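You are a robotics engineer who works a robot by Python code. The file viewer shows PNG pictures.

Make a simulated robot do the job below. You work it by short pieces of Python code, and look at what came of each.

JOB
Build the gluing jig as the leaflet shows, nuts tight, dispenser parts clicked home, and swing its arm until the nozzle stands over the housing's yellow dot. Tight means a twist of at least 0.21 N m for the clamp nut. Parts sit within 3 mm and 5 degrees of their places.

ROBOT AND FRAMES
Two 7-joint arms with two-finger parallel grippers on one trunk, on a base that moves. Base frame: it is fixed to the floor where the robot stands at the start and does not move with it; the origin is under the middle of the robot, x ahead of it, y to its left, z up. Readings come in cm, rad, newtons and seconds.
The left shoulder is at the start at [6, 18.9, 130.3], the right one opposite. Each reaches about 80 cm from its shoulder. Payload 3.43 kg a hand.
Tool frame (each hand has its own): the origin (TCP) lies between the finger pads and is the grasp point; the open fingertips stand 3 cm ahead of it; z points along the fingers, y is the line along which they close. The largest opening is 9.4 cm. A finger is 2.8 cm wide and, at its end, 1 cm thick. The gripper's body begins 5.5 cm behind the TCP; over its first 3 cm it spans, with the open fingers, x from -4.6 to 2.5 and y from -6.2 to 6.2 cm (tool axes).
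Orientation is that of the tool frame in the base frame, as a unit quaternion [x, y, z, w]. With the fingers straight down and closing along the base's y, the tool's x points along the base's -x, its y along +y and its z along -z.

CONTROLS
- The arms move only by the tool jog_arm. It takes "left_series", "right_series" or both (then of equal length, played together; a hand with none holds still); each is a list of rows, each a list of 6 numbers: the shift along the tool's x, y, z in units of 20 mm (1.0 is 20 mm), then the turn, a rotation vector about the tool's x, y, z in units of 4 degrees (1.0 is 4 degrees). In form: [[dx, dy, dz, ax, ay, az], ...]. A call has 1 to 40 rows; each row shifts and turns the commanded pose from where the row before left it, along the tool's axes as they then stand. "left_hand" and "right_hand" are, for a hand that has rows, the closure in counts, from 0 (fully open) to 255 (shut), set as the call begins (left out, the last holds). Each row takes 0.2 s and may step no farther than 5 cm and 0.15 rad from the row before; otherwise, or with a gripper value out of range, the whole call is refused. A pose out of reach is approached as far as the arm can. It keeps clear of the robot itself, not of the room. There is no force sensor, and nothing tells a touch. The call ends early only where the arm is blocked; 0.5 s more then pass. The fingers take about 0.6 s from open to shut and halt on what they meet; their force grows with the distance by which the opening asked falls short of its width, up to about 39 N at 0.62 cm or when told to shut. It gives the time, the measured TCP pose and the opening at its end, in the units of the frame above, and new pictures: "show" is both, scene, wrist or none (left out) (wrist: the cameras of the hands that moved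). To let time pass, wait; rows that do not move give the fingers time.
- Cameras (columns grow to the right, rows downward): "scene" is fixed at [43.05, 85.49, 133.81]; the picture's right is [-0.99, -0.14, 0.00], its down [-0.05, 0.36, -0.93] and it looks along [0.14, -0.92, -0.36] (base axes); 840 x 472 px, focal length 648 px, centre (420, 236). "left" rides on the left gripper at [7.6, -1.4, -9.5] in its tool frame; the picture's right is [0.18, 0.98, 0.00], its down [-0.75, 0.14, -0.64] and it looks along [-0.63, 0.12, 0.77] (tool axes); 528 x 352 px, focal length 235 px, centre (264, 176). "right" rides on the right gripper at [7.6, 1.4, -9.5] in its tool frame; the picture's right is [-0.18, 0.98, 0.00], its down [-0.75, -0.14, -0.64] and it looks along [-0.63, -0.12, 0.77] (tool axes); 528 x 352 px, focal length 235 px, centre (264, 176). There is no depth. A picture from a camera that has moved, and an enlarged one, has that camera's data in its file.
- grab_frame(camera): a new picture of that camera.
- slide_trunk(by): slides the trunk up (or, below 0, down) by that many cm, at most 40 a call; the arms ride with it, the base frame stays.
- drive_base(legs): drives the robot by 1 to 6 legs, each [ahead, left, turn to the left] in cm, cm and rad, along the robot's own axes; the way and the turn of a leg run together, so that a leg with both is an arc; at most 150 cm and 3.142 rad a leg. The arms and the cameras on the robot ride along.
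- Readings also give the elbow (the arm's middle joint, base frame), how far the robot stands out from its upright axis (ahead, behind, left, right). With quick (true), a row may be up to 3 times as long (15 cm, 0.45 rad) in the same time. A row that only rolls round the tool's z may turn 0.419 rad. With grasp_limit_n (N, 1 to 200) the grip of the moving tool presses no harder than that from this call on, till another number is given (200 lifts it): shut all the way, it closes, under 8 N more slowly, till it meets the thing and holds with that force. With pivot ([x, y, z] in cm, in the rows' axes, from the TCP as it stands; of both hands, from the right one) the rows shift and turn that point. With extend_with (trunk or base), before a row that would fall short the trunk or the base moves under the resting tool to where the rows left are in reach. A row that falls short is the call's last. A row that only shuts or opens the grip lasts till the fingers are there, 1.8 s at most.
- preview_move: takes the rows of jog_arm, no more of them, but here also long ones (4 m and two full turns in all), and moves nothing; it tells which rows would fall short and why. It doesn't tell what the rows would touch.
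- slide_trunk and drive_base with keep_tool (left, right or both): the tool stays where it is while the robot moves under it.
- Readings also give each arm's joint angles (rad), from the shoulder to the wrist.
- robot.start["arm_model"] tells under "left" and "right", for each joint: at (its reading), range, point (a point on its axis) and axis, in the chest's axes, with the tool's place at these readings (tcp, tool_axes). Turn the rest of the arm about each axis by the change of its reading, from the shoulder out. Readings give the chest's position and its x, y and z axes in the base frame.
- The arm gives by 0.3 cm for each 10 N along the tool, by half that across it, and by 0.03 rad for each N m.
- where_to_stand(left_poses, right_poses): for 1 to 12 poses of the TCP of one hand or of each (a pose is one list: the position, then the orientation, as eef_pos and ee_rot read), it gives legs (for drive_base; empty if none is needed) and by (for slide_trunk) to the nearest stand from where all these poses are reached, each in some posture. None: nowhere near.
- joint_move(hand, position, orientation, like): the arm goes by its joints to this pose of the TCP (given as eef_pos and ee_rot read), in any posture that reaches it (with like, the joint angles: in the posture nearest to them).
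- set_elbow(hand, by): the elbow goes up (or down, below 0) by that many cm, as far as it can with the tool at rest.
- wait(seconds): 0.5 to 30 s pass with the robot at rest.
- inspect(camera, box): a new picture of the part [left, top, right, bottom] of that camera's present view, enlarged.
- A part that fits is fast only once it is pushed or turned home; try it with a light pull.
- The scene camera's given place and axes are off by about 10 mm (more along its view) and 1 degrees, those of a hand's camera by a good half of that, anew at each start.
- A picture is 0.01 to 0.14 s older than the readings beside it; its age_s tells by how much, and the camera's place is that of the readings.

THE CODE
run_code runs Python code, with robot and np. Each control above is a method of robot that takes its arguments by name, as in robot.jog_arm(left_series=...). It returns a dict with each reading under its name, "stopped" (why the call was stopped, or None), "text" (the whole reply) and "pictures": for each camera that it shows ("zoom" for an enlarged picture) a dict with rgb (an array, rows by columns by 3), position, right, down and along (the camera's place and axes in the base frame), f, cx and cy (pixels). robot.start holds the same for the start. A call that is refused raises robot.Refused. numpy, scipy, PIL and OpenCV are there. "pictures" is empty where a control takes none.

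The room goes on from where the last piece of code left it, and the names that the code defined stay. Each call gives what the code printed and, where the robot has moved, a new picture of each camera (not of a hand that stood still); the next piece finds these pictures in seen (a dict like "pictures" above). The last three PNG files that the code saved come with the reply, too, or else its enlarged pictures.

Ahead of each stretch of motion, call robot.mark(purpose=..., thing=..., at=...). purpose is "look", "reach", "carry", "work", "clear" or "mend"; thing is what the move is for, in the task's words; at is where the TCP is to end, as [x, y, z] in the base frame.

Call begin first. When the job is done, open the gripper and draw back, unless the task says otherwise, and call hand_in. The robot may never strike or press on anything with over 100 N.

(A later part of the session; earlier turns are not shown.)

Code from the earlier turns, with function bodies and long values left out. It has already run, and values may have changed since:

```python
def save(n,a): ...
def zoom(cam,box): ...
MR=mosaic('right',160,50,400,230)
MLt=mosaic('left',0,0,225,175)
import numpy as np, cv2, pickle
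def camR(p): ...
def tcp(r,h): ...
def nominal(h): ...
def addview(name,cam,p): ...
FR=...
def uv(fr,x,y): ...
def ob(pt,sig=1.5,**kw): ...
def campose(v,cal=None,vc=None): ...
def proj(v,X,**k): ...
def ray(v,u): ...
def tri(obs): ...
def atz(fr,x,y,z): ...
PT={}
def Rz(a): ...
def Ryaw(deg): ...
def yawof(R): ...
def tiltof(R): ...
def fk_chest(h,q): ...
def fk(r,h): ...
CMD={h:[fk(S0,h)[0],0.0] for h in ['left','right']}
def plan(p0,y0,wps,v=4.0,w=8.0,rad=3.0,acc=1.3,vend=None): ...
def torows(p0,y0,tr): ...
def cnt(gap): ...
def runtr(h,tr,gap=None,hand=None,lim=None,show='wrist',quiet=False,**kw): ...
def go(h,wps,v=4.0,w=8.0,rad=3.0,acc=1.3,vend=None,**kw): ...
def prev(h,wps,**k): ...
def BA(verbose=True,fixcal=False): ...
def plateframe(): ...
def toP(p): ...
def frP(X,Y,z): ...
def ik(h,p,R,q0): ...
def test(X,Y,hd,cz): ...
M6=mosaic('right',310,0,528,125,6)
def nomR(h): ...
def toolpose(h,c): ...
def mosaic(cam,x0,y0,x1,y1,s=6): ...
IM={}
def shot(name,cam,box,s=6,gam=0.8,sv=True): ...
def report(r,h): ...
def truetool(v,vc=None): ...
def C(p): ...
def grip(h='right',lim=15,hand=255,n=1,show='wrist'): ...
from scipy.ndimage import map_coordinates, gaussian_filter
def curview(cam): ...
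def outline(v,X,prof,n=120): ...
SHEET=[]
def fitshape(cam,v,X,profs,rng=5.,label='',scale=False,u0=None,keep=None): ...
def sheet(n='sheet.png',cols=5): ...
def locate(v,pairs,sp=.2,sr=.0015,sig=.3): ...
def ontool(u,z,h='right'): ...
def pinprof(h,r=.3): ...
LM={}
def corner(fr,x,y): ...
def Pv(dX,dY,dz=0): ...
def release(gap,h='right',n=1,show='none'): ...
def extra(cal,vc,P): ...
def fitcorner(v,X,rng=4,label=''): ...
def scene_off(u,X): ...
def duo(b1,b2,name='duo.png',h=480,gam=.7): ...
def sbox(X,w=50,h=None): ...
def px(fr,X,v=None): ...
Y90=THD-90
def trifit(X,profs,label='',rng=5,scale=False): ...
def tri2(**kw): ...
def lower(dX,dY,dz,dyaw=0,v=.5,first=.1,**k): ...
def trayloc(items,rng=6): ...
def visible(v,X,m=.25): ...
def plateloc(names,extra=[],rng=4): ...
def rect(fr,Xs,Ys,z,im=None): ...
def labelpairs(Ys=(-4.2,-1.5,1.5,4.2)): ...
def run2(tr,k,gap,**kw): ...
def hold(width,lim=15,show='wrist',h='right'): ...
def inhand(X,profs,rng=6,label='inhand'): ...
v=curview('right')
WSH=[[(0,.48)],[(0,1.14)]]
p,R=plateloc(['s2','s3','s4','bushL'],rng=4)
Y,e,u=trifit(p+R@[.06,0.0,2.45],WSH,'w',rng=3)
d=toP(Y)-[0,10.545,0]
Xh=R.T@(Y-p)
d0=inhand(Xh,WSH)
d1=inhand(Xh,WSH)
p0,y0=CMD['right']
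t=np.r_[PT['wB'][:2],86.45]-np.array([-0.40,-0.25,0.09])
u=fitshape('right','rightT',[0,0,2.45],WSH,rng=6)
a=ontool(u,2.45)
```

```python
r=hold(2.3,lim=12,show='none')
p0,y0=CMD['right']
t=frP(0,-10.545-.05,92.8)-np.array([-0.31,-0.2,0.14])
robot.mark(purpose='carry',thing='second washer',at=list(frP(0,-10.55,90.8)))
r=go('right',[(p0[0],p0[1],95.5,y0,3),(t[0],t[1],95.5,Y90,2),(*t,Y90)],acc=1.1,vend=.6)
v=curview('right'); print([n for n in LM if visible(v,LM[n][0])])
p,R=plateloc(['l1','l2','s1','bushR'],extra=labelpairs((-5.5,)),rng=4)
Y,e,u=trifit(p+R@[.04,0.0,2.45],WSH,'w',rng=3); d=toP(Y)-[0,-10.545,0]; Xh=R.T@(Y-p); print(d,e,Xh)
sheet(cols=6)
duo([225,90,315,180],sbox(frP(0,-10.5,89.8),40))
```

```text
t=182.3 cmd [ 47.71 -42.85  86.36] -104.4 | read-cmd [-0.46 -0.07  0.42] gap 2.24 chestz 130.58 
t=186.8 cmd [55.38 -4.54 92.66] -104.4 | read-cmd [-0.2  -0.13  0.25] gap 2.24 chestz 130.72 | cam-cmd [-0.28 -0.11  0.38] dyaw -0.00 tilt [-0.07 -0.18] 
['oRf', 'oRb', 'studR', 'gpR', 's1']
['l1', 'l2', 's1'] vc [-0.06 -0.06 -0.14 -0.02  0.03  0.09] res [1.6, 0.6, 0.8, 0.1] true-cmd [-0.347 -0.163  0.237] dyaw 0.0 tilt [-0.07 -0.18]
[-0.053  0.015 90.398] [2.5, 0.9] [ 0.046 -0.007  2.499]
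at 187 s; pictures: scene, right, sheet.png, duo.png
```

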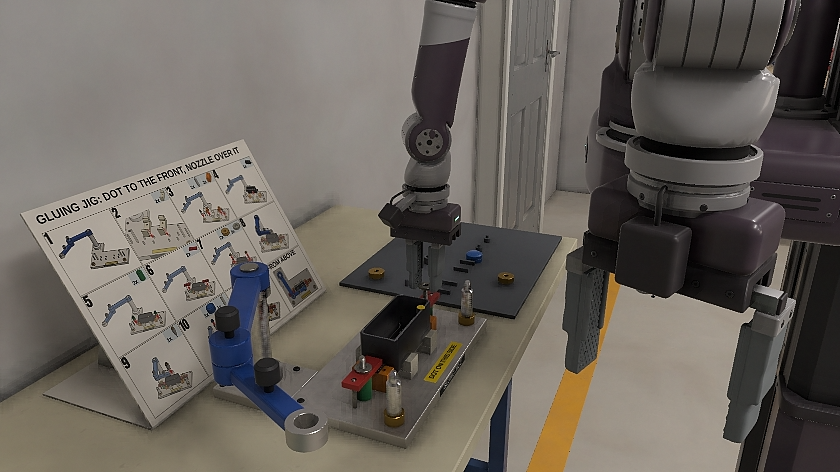

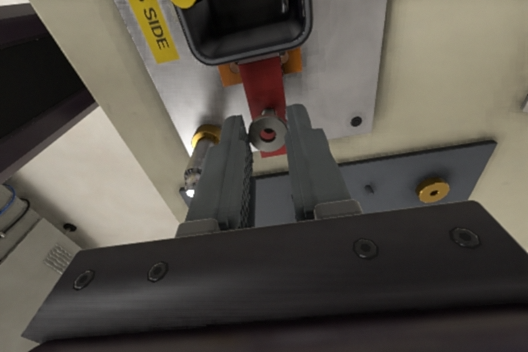

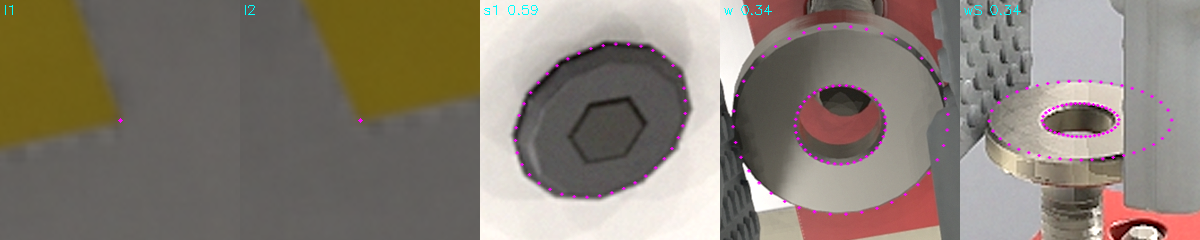

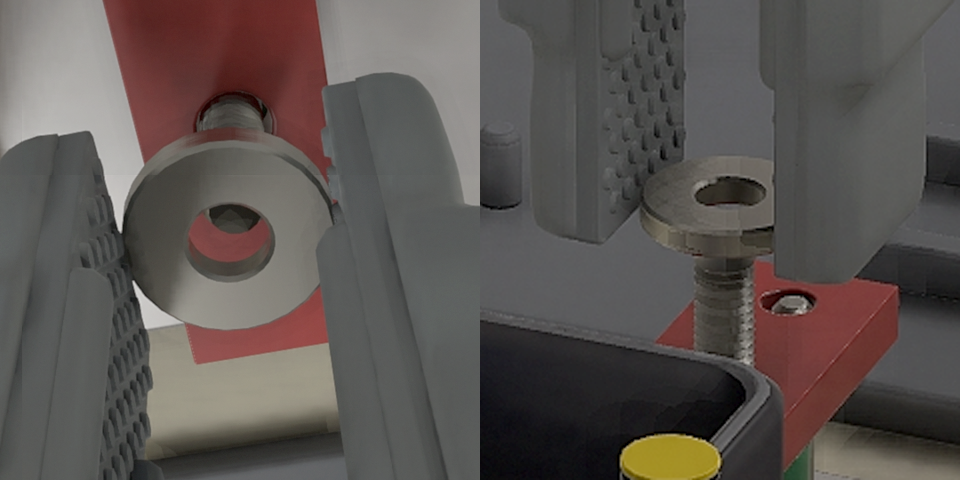

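```python
d0=inhand(Xh,WSH)
r=lower(.045,-.015,2.08,v=.5,first=.15)
d1=inhand(Xh,WSH); print(d0,d1); SHEET.clear(); assert np.linalg.norm(d1-d0)<1.0
p0,y0=CMD['right']
robot.mark(purpose='clear',thing='second washer',at=[p0[0],p0[1],96])
r=release(4.1,show='wrist')
duo([225,90,315,180],sbox(frP(0,-10.5,88.5),40),name='d1.png',h=360)
ims=[]
for n in ['nutA','nutB']:
    b=[int(x) for x in sbox(PT[n]-[0,0,.5],24)]; shot('T1','scene',b,6,sv=False); ims.append(cv2.resize(IM['T1'],(400,400),interpolation=cv2.INTER_CUBIC))
IM['M6']=M6; IM['MR']=MR; IM['MLt']=MLt
for n,fr in [('nutA','MLt'),('nutB','MR')]:
    c=toP(PT[n]); ims.append(rect(fr,c[0]-np.arange(-2,2,.01),c[1]-np.arange(-2,2,.01),PT[n][2]))
save('nuts.png',(255*(np.hstack(ims)/255.)**.6).astype(np.uint8))
```

```text
t=188.5 cmd [55.42 -4.57 90.58] -104.4 | read-cmd [-0.19 -0.19  0.3 ] gap 2.24 chestz 130.72 | cam-cmd [-0.22 -0.14  0.29] dyaw -0.03 tilt [-0.12 -0.17] 
[ 0.293 -0.168] [ 0.168 -0.922]
at 189 s; pictures: scene, right, d1.png, nuts.png
```

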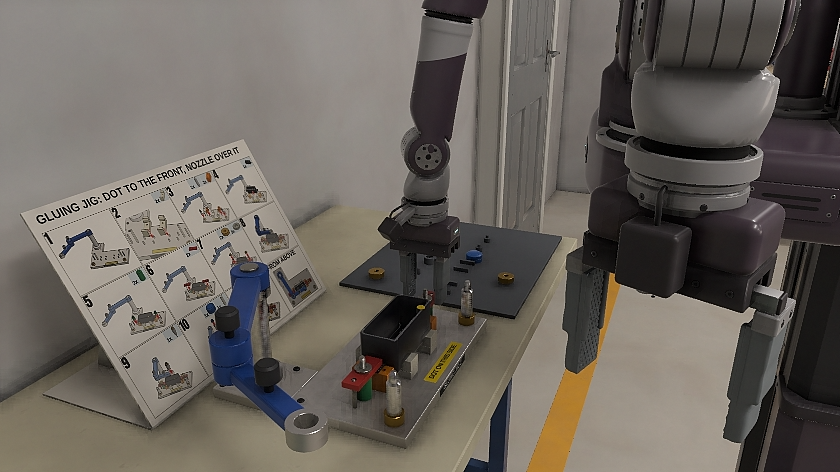

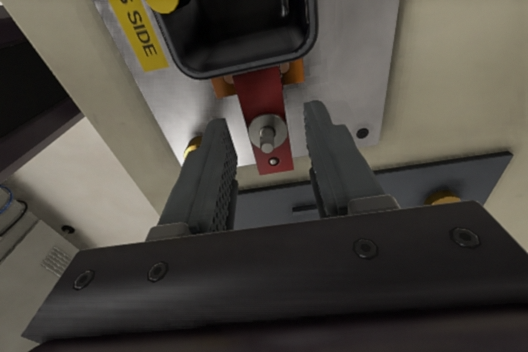

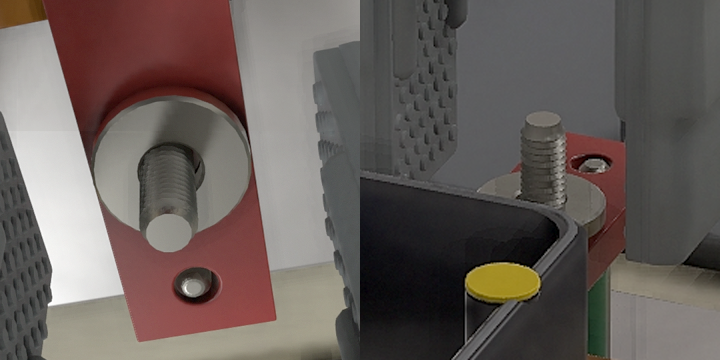

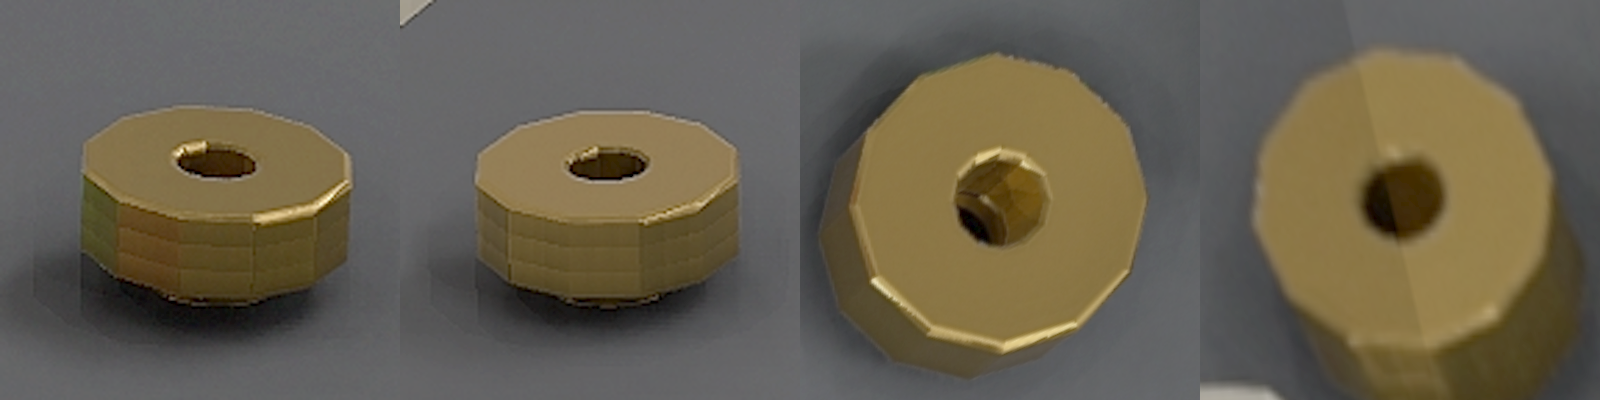

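```python
NUT=[[(0,.46)],[(0,1.44)]]
p0,y0=CMD['right']; yN=1.6
t=np.r_[PT['nutA'][:2],86.36]-np.array([-0.3,-0.15,0.12])
WP=[(p0[0],p0[1],96,y0,3),(t[0],t[1],95,yN,3),(*t,yN)]
prev('right',WP)
robot.mark(purpose='reach',thing='first clamp nut',at=list(t))
r=go('right',WP,vend=.6)
u=fitshape('right','rightT',[0,0,2.15],NUT,rng=6,scale=True); a=ontool(u,2.15); print(a); sheet()
duo([220,80,320,180],sbox(PT['nutA'],40),h=420)
# swing arm geometry
shot('SW','scene',[195,245,340,460],5)
```

```text
19 rows: every row is in reach
t=193.7 cmd [ 43.2  -23.34  86.24] 1.6 | read-cmd [-0.34 -0.23  0.37] gap 4.1 chestz 130.84 | cam-cmd [-0.31 -0.23  0.3 ] dyaw -0.14 tilt [-0.28  0.16] 
[0.036 0.123 2.15 ]
at 194 s; pictures: scene, right, sheet.png, duo.png, SW.png
```

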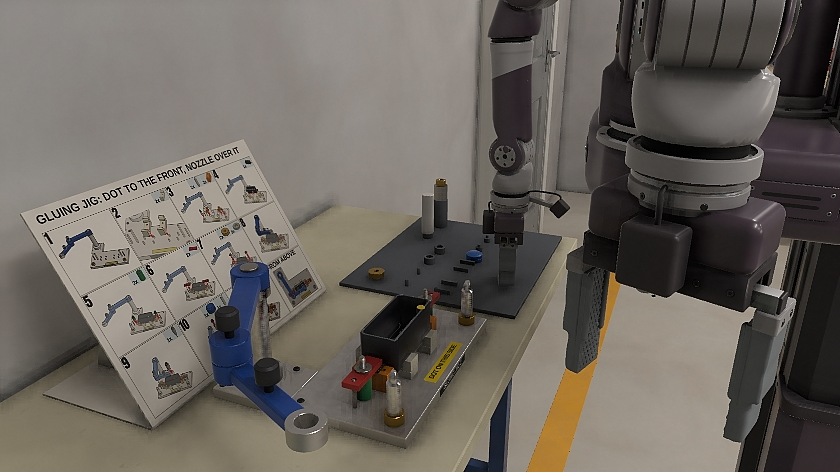

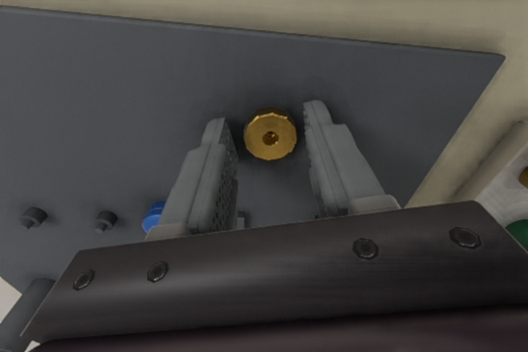

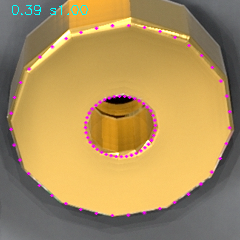

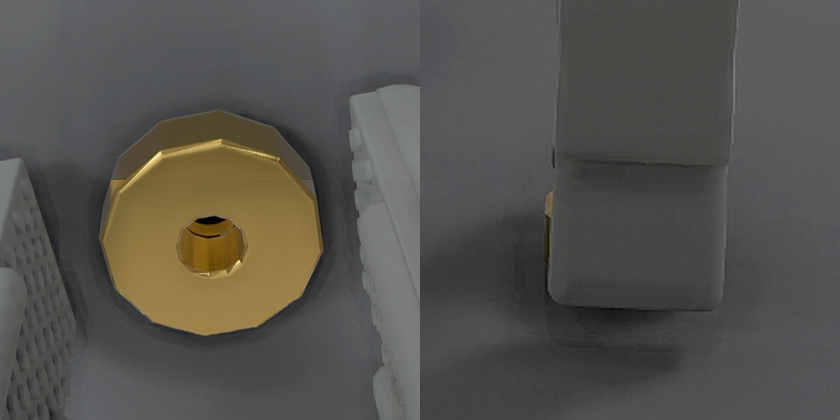

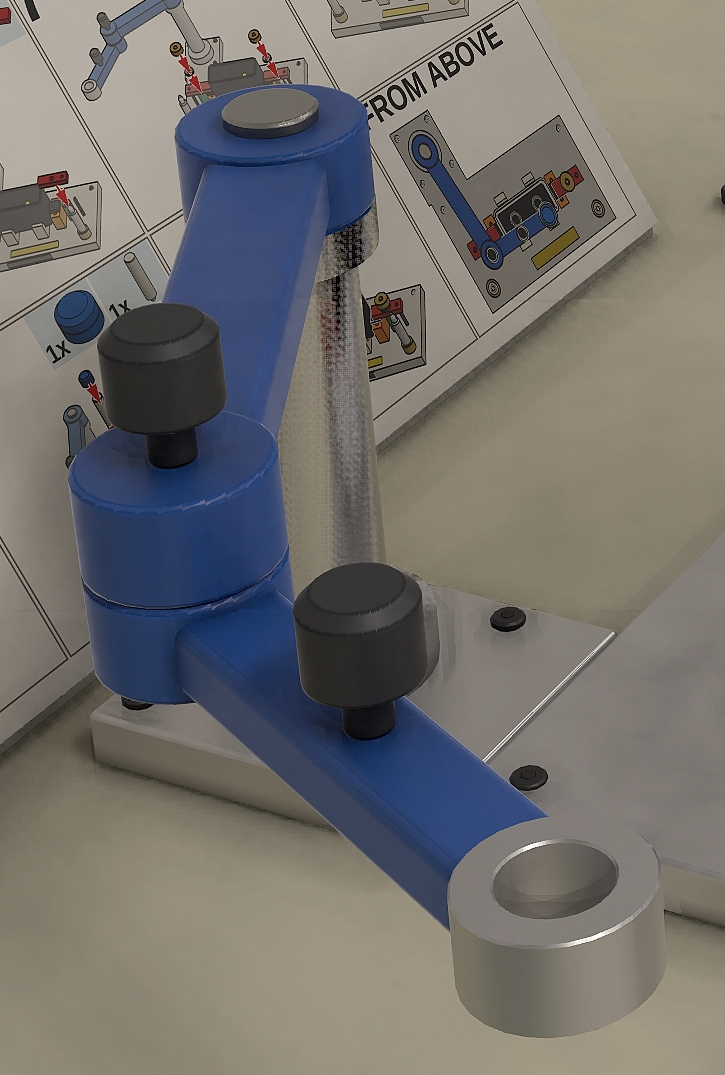

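```python
def nutfit(X,rng=4,show=True):
    """pose of the nut's top in the tool frame at the height X[2]; returns centre and the angle of a flat's normal from the tool's y (about tool z)"""
    u=fitshape('right','rightT',X,NUT,rng=rng,label='nut'); c=ontool(u,X[2])
    shot('NB','right',[int(u[0])-42,int(u[1])-28,int(u[0])+42,int(u[1])+28],6,sv=False); im=np.log(IM['NB'].astype(np.float32)+12); f=FR['NB']
    def samp(P):
        U=(proj('rightT',P)-f[1:3])*6-.5; return np.stack([map_coordinates(im[...,i],[U[:,1],U[:,0]],order=1,mode='nearest') for i in range(3)],-1)
    th=np.radians(np.arange(0,360,1.5)); best=[]
    for a in np.arange(-15,15,.5):
        sc=0
        for ap in (1.40,1.42,1.44,1.46):
            rr=ap/np.cos((th-np.radians(a+90)+np.pi/12)%(np.pi/6)-np.pi/12); e=np.c_[np.cos(th),np.sin(th),0*th]
            sc=max(sc,np.sqrt(np.linalg.norm(samp(c+e*(rr[:,None]+.015))-samp(c+e*(rr[:,None]-.015)),axis=1)).mean())
        best.append((sc,a))
    return c,max(best)[1]
c,an=nutfit(np.array([0.04,.12,2.15])); print(c,an)
p0,y0=CMD['right']; t=p0+Ryaw(y0)@[c[0],c[1]-.02,0]
runtr('right',np.array([np.r_[t,y0-an]]),show='none')
r=hold(2.92,lim=15)
c,an=nutfit(np.array([0,0,2.15])); print(c,an); sheet()
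```

```text
[0.039 0.125 2.15 ] 0.0
t=194.2 cmd [ 43.16 -23.24  86.24] 1.6 | read-cmd [-0.32 -0.21  0.35] gap 4.1 chestz 130.84 
t=195.7 cmd [ 43.16 -23.24  86.24] 1.6 | read-cmd [-0.47 -0.16  0.47] gap 2.77 chestz 130.84 | cam-cmd [-0.34 -0.25  0.32] dyaw -0.19 tilt [-0.17  0.04] 
[-0.117  0.     2.15 ] 7.5
at 196 s; pictures: scene, right, sheet.png
```

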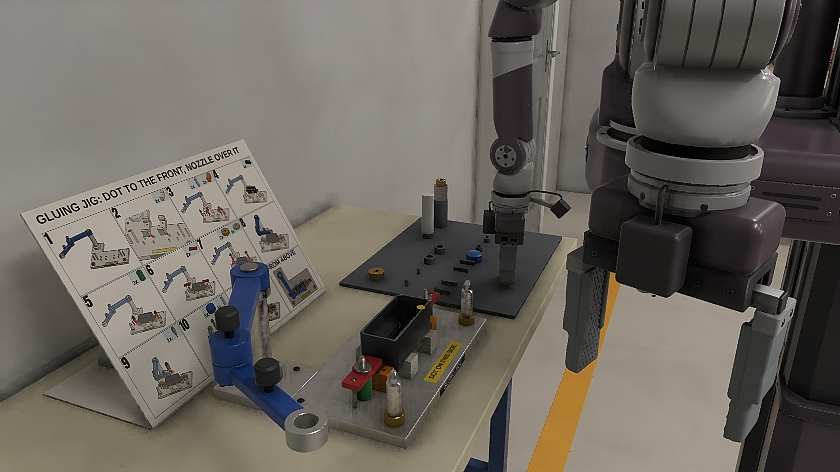

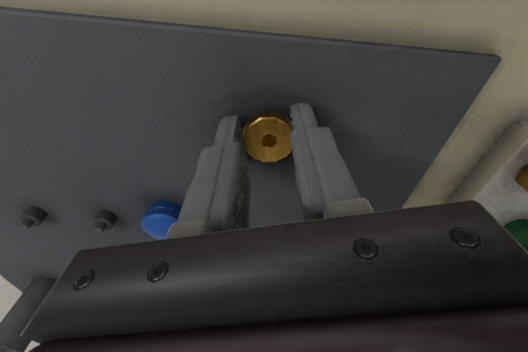

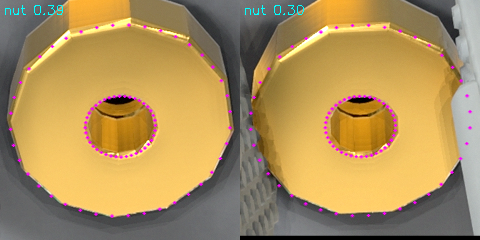

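```python
p0,y0=CMD['right']; yS=121.6
t=frP(0,-10.545,89.67+.4+3.55)-Ryaw(yS)@[c[0],0,0]-np.array([-0.14,-0.03,0.18])
robot.mark(purpose='carry',thing='first clamp nut',at=list(frP(0,-10.55,92.5)))
r=go('right',[(p0[0],p0[1],96.5,y0,3),(t[0],t[1],96.5,yS,2),(*t,yS)],vend=.6)
v=curview('right'); print([n for n in LM if visible(v,LM[n][0])])
p,R=plateloc(['l1','l2','l3','l4','s1','bushR','gpR'],extra=labelpairs((-5.5,-4,-2)),rng=4)
NUT3=[[(0,.46)],[(0,1.44)],[(-.95,1.47),(-.05,1.47)]]
Y,e,u=trifit(p+R@[c[0],0.0,2.15],NUT3,'nut',rng=3); d=toP(Y)-[0,-10.545,0]; Xh=R.T@(Y-p); print(d,e,Xh)
sheet(cols=6)
duo([225,90,315,180],sbox(frP(0,-10.5,90.2),40))
```

```text
t=200.6 cmd [55.28 -4.76 93.44] 121.6 | read-cmd [-0.29 -0.2   0.48] gap 2.76 chestz 131.04 | cam-cmd [-0.32 -0.31  0.45] dyaw -0.35 tilt [ 0.17 -0.05] 
['oRf', 'oLb', 'studR', 'gpR', 'bushR', 's2', 's3', 's4']
['l1', 'bushR', 'gpR'] vc [-0.    0.21 -0.06  0.29  0.58  0.56] res [0.9, 0.9, 37.8, 2.0, 2.2] true-cmd [-0.33  -0.102  0.393] dyaw -0.32 tilt [ 0.14 -0.04]
[-0.2   -0.064 91.537] [0.3, 0.1] [-0.182 -0.01   2.297]
at 201 s; pictures: scene, right, sheet.png, duo.png
```

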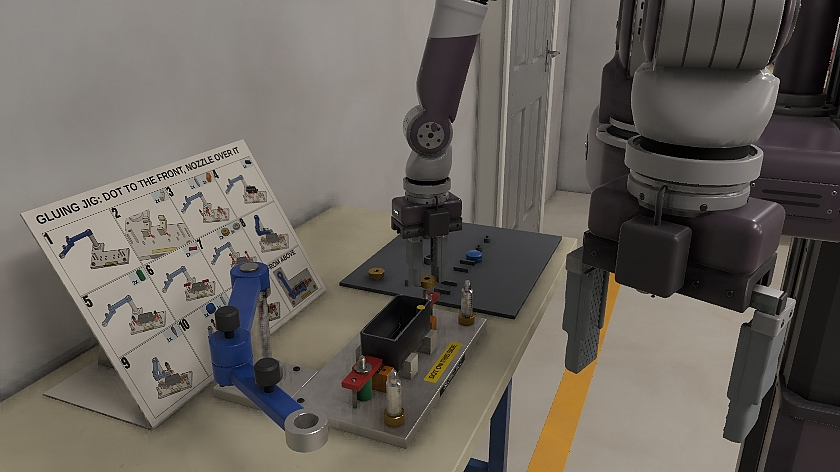

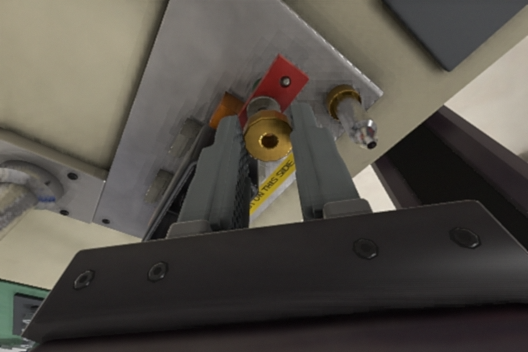

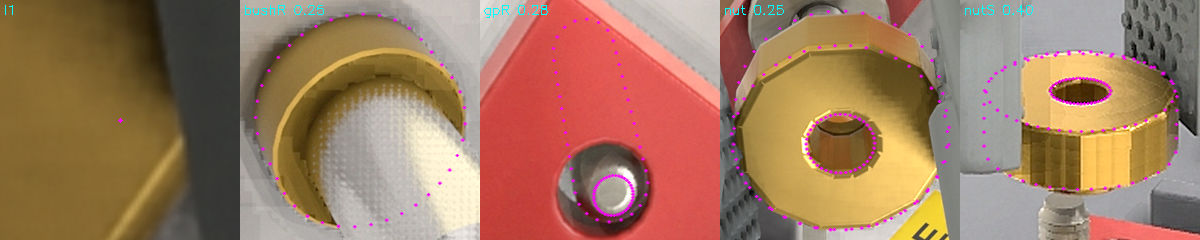

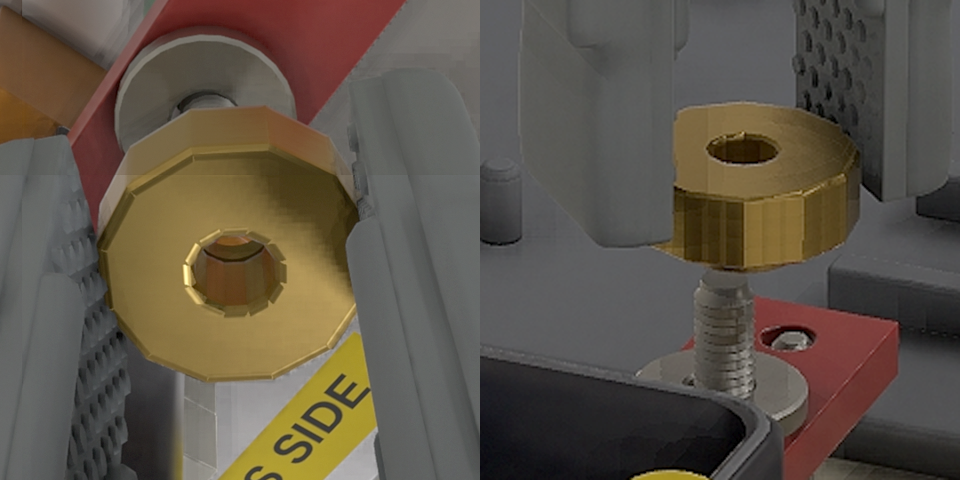

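```python
def nutstate(names,Ys,stud,Xh,lab=(-5.5,-4,-2),show=False):
    p,R=plateloc(names,extra=labelpairs(lab),rng=4)
    Y,e,u=trifit(p+R@Xh,NUT3,'nut',rng=3); d=toP(Y)-toP(PT[stud])*[1,1,0]; print('nut',d,e,'in hand',R.T@(Y-p),'TCP z',p[2].round(3))
    if show: sheet(cols=7)
    SHEET.clear(); return d,R.T@(Y-p),p,R
NR=['s2','s3','s4','bushR','gpR']
for b in 'LR': LM['gp'+b]=(PT['gp'+b].copy(),[[(0,.16)]])
d,Xh,p,R=nutstate(NR,None,'studR',Xh)
p0,y0=CMD['right']; t=p0+Pv(-d[0]*.95,-d[1]*.95,-.25)
r=runtr('right',np.array([np.r_[t,y0]]))
d,Xh,p,R=nutstate(NR,None,'studR',Xh); assert np.hypot(d[0],d[1])<.13
r=lower(-d[0]*.8,-d[1]*.8,.75,v=.3,first=.05)
d,Xh,p,R=nutstate(NR,None,'studR',Xh)
duo([225,90,315,180],sbox(frP(0,-10.5,89.8),40))
```

```text
['s2', 's3', 's4', 'bushR', 'gpR'] vc [-0.    0.27 -0.17 -0.17  2.13  0.3 ] res [0.7, 0.8, 2.1, 4.0, 1.4, 1.5, 3.8] true-cmd [-0.345 -0.049  0.279] dyaw -0.33 tilt [ 0.05 -0.06]
nut [-0.203 -0.063 91.541] [0.6, 0.2] in hand [-0.129 -0.003  2.178] TCP z 93.719
t=201.2 cmd [55.48 -4.75 93.19] 121.6 | read-cmd [-0.33 -0.2   0.42] gap 2.76 chestz 131.04 | cam-cmd [-0.21 -0.28  0.35] dyaw -0.40 tilt [0.16 0.05] 
['s2', 's3', 's4', 'bushR', 'gpR'] vc [-0.11  0.18 -0.17  0.18  3.31  0.19] res [0.9, 0.9, 1.9, 3.4, 1.0, 0.8, 1.6] true-cmd [-0.344 -0.099  0.186] dyaw -0.39 tilt [-0.03  0.06]
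nut [-0.017 -0.042 91.174] [0.0, 0.0] in hand [-0.145  0.005  2.201] TCP z 93.376
t=202.3 cmd [55.5  -4.72 92.44] 121.6 | read-cmd [-0.24 -0.14  0.45] gap 2.76 chestz 131.04 | cam-cmd [-0.31 -0.11  0.3 ] dyaw -0.30 tilt [ 0.13 -0.12] 
['s2', 's3', 's4', 'bushR', 'gpR'] vc [ 0.01  0.09 -0.07 -0.34  2.05 -0.49] res [0.6, 0.8, 1.8, 4.5, 1.9, 1.3, 2.4] true-cmd [-0.307 -0.016  0.228] dyaw -0.32 tilt [ 0.01 -0.14]
nut [ 0.007  0.077 90.461] [0.7, 0.3] in hand [-0.153  0.008  2.206] TCP z 92.668
at 202 s; pictures: scene, right, duo.png
```

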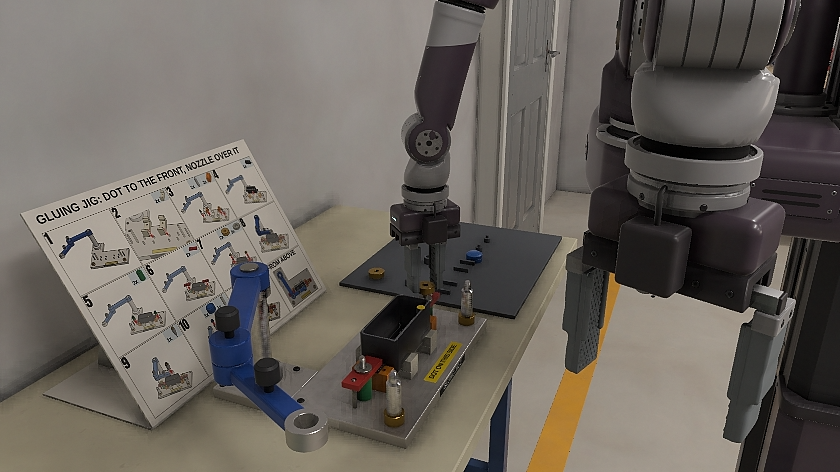

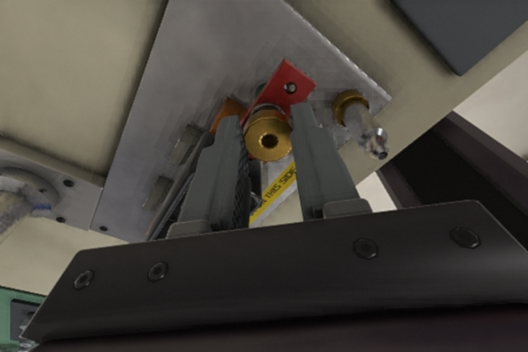

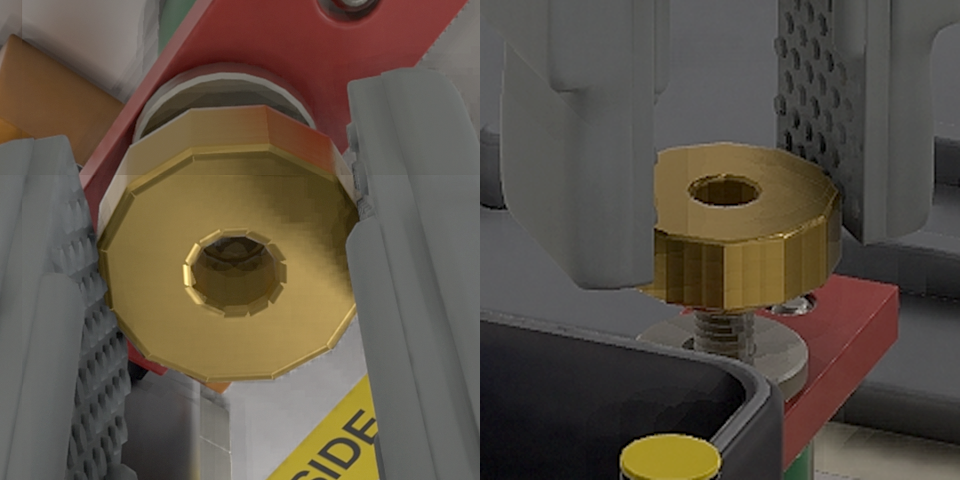

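```python
r=lower(0,-.04,.45,v=.3,first=.15)
d,Xh,p,R=nutstate(NR,None,'studR',Xh)
if p[2]-CMD['right'][0][2]<.32:
    r=lower(0,0,.35,v=.3,first=.15)
    d,Xh,p,R=nutstate(NR,None,'studR',Xh)
duo([225,90,315,180],sbox(frP(0,-10.5,89.8),40),h=400)
```

```text
t=202.9 cmd [55.49 -4.76 91.99] 121.6 | read-cmd [-0.28 -0.1   0.6 ] gap 2.76 chestz 131.04 | cam-cmd [-0.17 -0.18  0.57] dyaw -0.37 tilt [ 0.18 -0.01] 
['s2', 's3', 's4', 'bushR', 'gpR'] vc [-0.12  0.16 -0.25 -1.69  1.17  0.57] res [0.8, 0.3, 0.7, 0.6, 2.8, 1.7, 3.1] true-cmd [-0.303 -0.029  0.316] dyaw -0.34 tilt [ 0.11 -0.1 ]
nut [ 0.029  0.029 90.048] [0.9, 0.3] in hand [-0.145 -0.     2.257] TCP z 92.306
t=203.6 cmd [55.49 -4.76 91.64] 121.6 | read-cmd [-0.29 -0.09  0.95] gap 2.73 chestz 131.13 | cam-cmd [-0.17 -0.16  0.92] dyaw -0.38 tilt [ 0.26 -0.1 ] 
['s2', 's3', 's4', 'bushR', 'gpR'] vc [-0.1   0.11 -0.27 -0.37  2.03  0.64] res [0.5, 0.6, 0.9, 0.8, 2.9, 1.6, 2.0] true-cmd [-0.303 -0.053  0.657] dyaw -0.34 tilt [ 0.14 -0.13]
nut [ 0.041  0.012 90.036] [0.6, 0.2] in hand [-0.148 -0.009  2.261] TCP z 92.297
at 204 s; pictures: scene, right, duo.png
```

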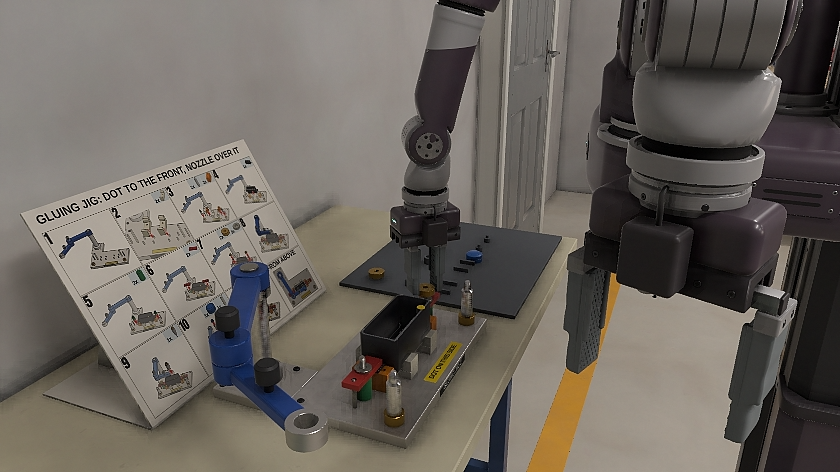

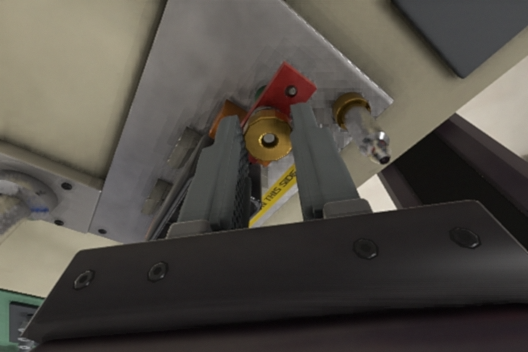

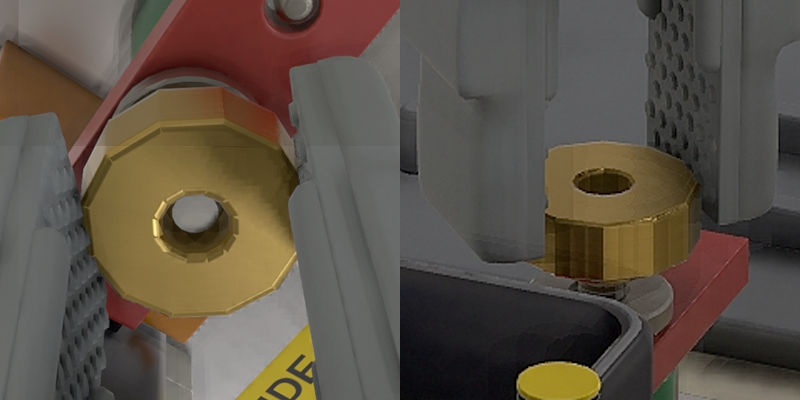

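```python
def rollrows(y0,y1,wmax=20.,acc=7.):
    S=abs(y1-y0); n=1
    while True:
        prof=np.array([min(wmax,acc*(k+1),acc*(n-k)) for k in range(n)])
        if prof.sum()>=S: break
        n+=1
    return y0+np.sign(y1-y0)*np.cumsum(prof)*S/prof.sum()
def stroke(ctr,off,y1,z0,z1,wmax=20.,**k):
    """turn to yaw y1 about the vertical through ctr (commanded frame); the nut is at off in the tool"""
    y0=CMD['right'][1]; ys=rollrows(y0,y1,wmax); tr=[]
    for y in ys:
        q=np.r_[ctr,0]-Ryaw(y)@[off[0],off[1],0]; tr.append([q[0],q[1],z0+(z1-z0)*(y-y0)/(y1-y0),y])
    return runtr('right',np.array(tr),quick=True,**k)
p0,y0=CMD['right']; ctr=(p0+Ryaw(y0)@[-.147,0,0])[:2]-Pv(.03,.01)[:2]
robot.mark(purpose='work',thing='first clamp nut',at=[p0[0],p0[1],92.2])
r=stroke(ctr,(-.147,0),-148.4,91.85,91.76,wmax=17)
v=curview('right'); print([n for n in LM if visible(v,LM[n][0])]); print(r['right_joint angles'],r['text'].split('\n')[11:13])
d,Xh,p,R=nutstate(['l1','l2','s1','bushR','gpR'],None,'studR',Xh,show=True)
duo([225,90,315,180],sbox(frP(0,-10.5,89.8),40),h=400)
```

```text
t=207.5 cmd [55.51 -4.56 91.76] -148.4 | read-cmd [-0.19  0.04  0.47] gap 2.73 chestz 131.13 | cam-cmd [-0.17 -0.1   0.45] dyaw 0.02 tilt [0.02 0.43] 
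['cRf', 'oRf', 'cRb', 'oRb', 'studR', 'bushR', 's1']
[-0.515, 0.82, 0.768, 1.302, 0.04, 0.25, 2.817] ["right joints allow a turn about the tool's z of: [0.175, -5.76]", 'trunk travel left (down, up): [-88.0, 11.0]']
label miss -5.5 0.37366077
label miss -4 0.3380124
label miss -2 0.3324738
['l1', 'l2', 's1', 'bushR'] vc [-0.09  0.05  0.01  0.11  0.24  0.26] res [0.2, 0.3, 0.5, 1.0] true-cmd [-0.269 -0.053  0.457] dyaw 0.03 tilt [0.   0.44]
nut [ 0.027 -0.006 89.939] [0.1, 0.0] in hand [-0.169  0.021  2.277] TCP z 92.217
at 207 s; pictures: scene, right, sheet.png, duo.png
```

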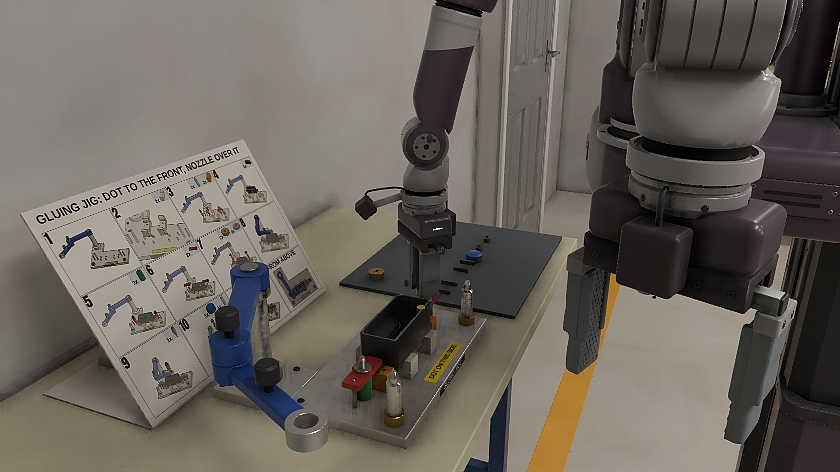

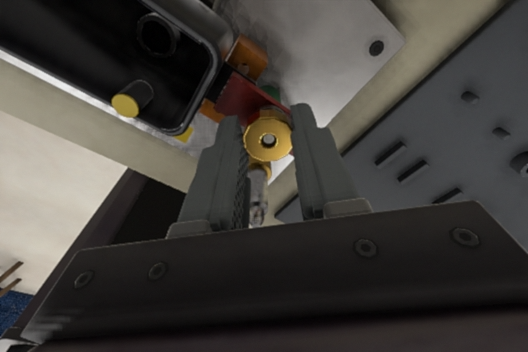

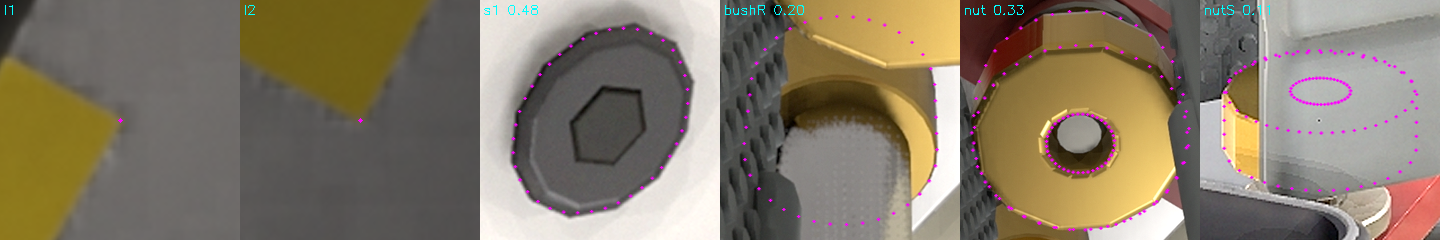

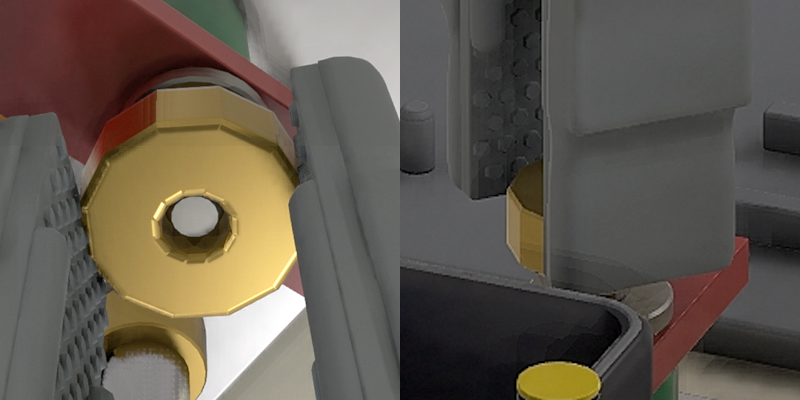

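```python
def rewind(ctr,y1,z,gap=3.7):
    release(gap)
    p0,y0=CMD['right']; ys=rollrows(y0,y1,23.,8.); n=len(ys); tr=[]
    for k,y in enumerate(ys):
        f=min(1,(k+1)/3); tr.append([*(p0+(np.r_[ctr,z]-p0)*f),y])
    return runtr('right',np.array(tr),quick=True,show='wrist')
def nuttop(stud):
    """nut's top from the scene camera (on the stud's axis)"""
    X=np.r_[PT[stud][:2],nuttop.z]; u=fitshape('scene','scene0',X,NUT3,rng=2,label='top'); e=scene_off(u,X); p_,d_=ray('scene0',u)
    t=(X[:2]-p_[:2])@d_[:2]/(d_[:2]@d_[:2]); nuttop.z=p_[2]+t*d_[2]; return round(nuttop.z,3),e.round(2),round(fitshape.score,2)
ctr=np.array([55.37,-4.63]); nuttop.z=89.94
r=rewind(ctr,151.6,89.94+2.2-.25)
print(nuttop('studR'),nutfit(np.array([0,0,2.2])))
r=hold(2.92,lim=15,show='none')
z=CMD['right'][0][2]
r=stroke(ctr,(0,0),-154,z-.03,z-.13)
print(r['right_joint angles'],nutfit(np.array([0,0,2.2])))
r=rewind(ctr,176,z-.106)
print(r['right_joint angles'],nuttop('studR'),nutfit(np.array([0,0,2.2])))
sheet(); duo([225,90,315,180],sbox(frP(0,-10.5,89.8),40),h=400)
```

```text
t=211.5 cmd [55.37 -4.63 91.89] 151.6 | read-cmd [-0.17 -0.19  0.22] gap 3.72 chestz 131.01 | cam-cmd [-0.17 -0.27  0.35] dyaw -0.11 tilt [-0.07 -0.12] 
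(np.float64(89.939), array([-0.09,  0.  ]), np.float64(0.2)) (array([-0.03 , -0.029,  2.2  ]), np.float64(7.0))
t=212.5 cmd [55.37 -4.63 91.89] 151.6 | read-cmd [-0.13 -0.14  0.27] gap 2.94 chestz 131.01 
t=216.5 cmd [55.37 -4.63 91.76] -154.0 | read-cmd [-0.35 -0.12  0.33] gap 2.73 chestz 131.01 | cam-cmd [-0.43 -0.2   0.33] dyaw -0.39 tilt [-0.19  0.19] 
[-0.515, 0.817, 0.778, 1.302, 0.019, 0.243, 2.943] (array([0.171, 0.038, 2.2  ]), np.float64(-8.5))
t=221.1 cmd [55.37 -4.63 91.78] 176.0 | read-cmd [-0.16 -0.1   0.29] gap 3.74 chestz 130.93 | cam-cmd [-0.19 -0.25  0.2 ] dyaw -0.23 tilt [0.07 0.17] 
[-0.515, 0.808, 0.791, 1.293, 0.017, 0.246, -2.82] (np.float64(89.853), array([-0.08,  0.08]), np.float64(0.12)) (array([-0.054, -0.036,  2.2  ]), np.float64(-8.0))
at 221 s; pictures: scene, right, sheet.png, duo.png
```

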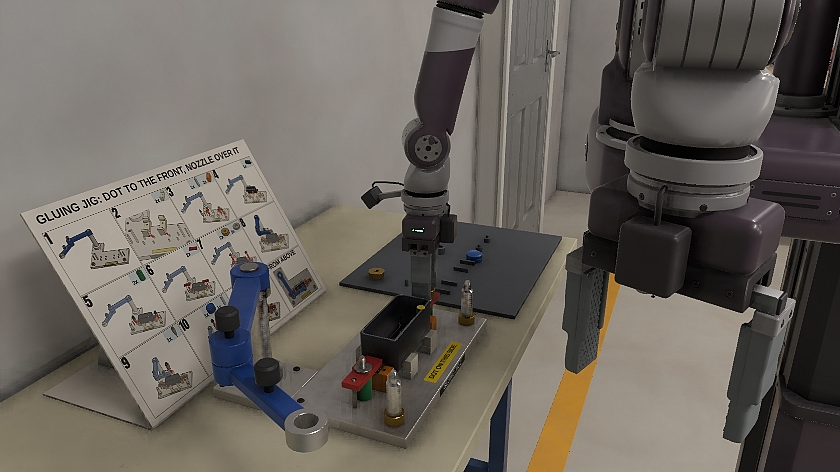

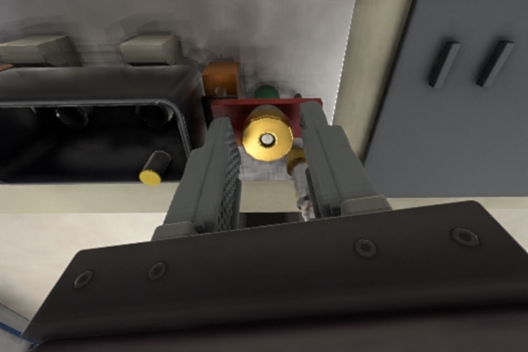

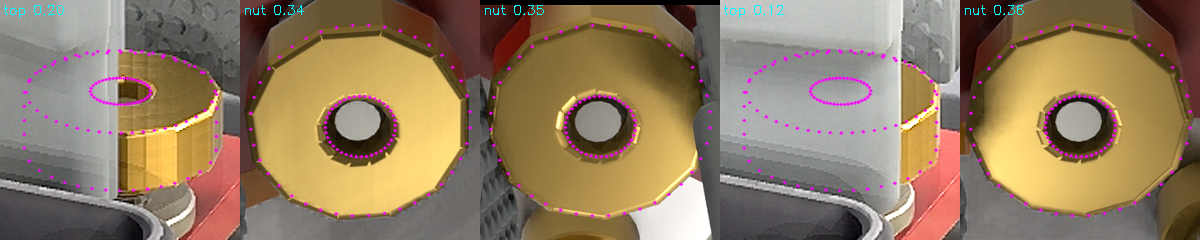

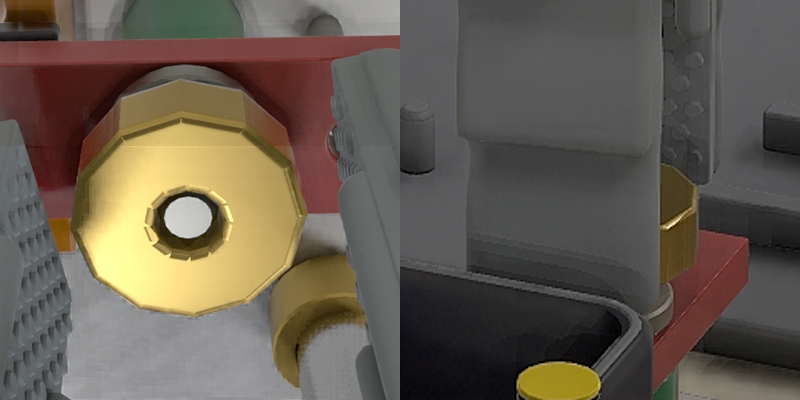

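```python
def closeon(width=2.92,lim=15):
    r=hold(width,lim=lim,show='none')
    return r
for k in range(3):
    r=closeon()
    z=CMD['right'][0][2]
    r=stroke(ctr,(0,0),-154,z-.03,z-.135)
    c,an=nutfit(np.array([0,0,2.2])); print('end of stroke',c,an)
    r=rewind(ctr,176,z-.115)
    print(nuttop('studR'),nutfit(np.array([0,0,2.2])))
    SHEET.clear()
duo([225,90,315,180],sbox(frP(0,-10.5,89.5),40),h=400)
```

```text
t=221.8 cmd [55.37 -4.63 91.78] 176.0 | read-cmd [-0.12 -0.12  0.25] gap 2.92 chestz 130.94 
t=225.9 cmd [55.37 -4.63 91.65] -154.0 | read-cmd [-0.23 -0.08  0.3 ] gap 2.72 chestz 130.94 | cam-cmd [-0.21 -0.    0.16] dyaw -0.13 tilt [0.04 0.34] 
end of stroke [-0.088 -0.004  2.2  ] 7.5
t=230.6 cmd [55.37 -4.63 91.67] 176.0 | read-cmd [-0.15 -0.24  0.19] gap 3.73 chestz 130.96 | cam-cmd [-0.22 -0.21  0.15] dyaw -0.23 tilt [-0.1  -0.18] 
(np.float64(89.674), array([-0.01,  0.16]), np.float64(0.15)) (array([-0.042, -0.166,  2.2  ]), np.float64(8.0))
t=231.5 cmd [55.37 -4.63 91.67] 176.0 | read-cmd [-0.18  0.03  0.28] gap 2.9 chestz 130.95 
t=235.8 cmd [55.37 -4.63 91.53] -154.0 | read-cmd [-0.02 -0.1   0.29] gap 2.72 chestz 130.78 | cam-cmd [-0.11 -0.12  0.11] dyaw -0.45 tilt [0.09 0.12] 
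end of stroke [-0.152 -0.004  2.2  ] -7.0
t=240.1 cmd [55.37 -4.63 91.55] 176.0 | read-cmd [-0.27 -0.18  0.4 ] gap 3.74 chestz 130.62 | cam-cmd [-0.21 -0.21  0.13] dyaw -0.06 tilt [-0.33  0.17] 
(np.float64(89.659), array([-0.03,  0.01]), np.float64(0.15)) (array([ 0.008, -0.109,  2.2  ]), np.float64(-7.0))
t=241.1 cmd [55.37 -4.63 91.55] 176.0 | read-cmd [-0.22 -0.07  0.2 ] gap 2.92 chestz 130.71 
t=245.5 cmd [55.37 -4.63 91.42] -154.0 | read-cmd [-0.32 -0.22  0.11] gap 2.91 chestz 130.67 | cam-cmd [-0.21 -0.1   0.11] dyaw -0.60 tilt [-0.24  0.06] 
end of stroke [-0.   0.   2.2] -12.5
t=249.9 cmd [55.37 -4.63 91.44] 176.0 | read-cmd [-0.24 -0.15  0.09] gap 3.66 chestz 130.67 | cam-cmd [-0.04 -0.19  0.06] dyaw -0.09 tilt [0.01 0.23] 
(np.float64(89.558), array([-0.04,  0.09]), np.float64(0.14)) (array([-0.092, -0.098,  2.2  ]), np.float64(-12.0))
at 250 s; pictures: scene, right, duo.png
```

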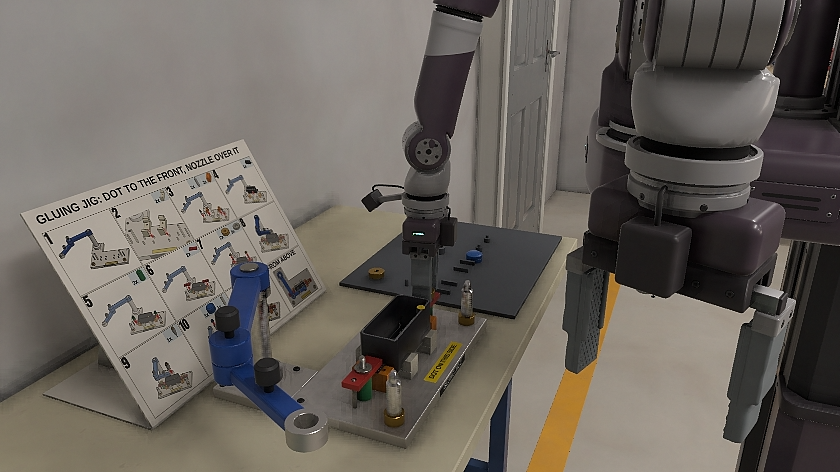

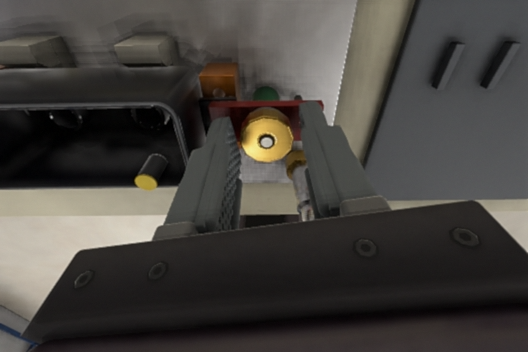

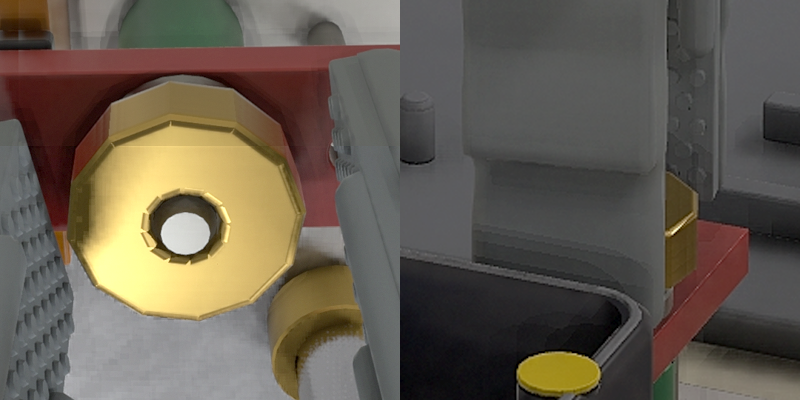

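```python
def handyaw(names,lab=(-5.5,-4,-2,2,3.5)):
    p,R=plateloc(names,rng=4); SHEET.clear(); return yawof(R)
r=closeon(2.95,lim=25); print(nutfit(np.array([0,0,2.2])))
z=CMD['right'][0][2]
r=stroke(ctr,(0,0),176-40,z,z-.02,wmax=8)
print(nutfit(np.array([0,0,2.2])),r['right_joint angles']); SHEET.clear()
duo([225,90,315,180],sbox(frP(0,-10.5,89.3),40),h=400)
```

```text
t=251.2 cmd [55.37 -4.63 91.44] 176.0 | read-cmd [-0.22 -0.09  0.31] gap 2.91 chestz 130.67 
(array([-0.054,  0.007,  2.2  ]), np.float64(-13.5))
t=252.8 cmd [55.37 -4.63 91.42] 136.0 | read-cmd [-0.2  -0.13  0.33] gap 2.78 chestz 130.67 | cam-cmd [-0.22 -0.15  0.  ] dyaw 0.43 tilt [0.03 0.14] 
(array([-0.043, -0.006,  2.2  ]), np.float64(-15.0)) [-0.518, 0.826, 0.775, 1.299, 0.007, 0.239, -2.119]
at 253 s; pictures: scene, right, duo.png
```

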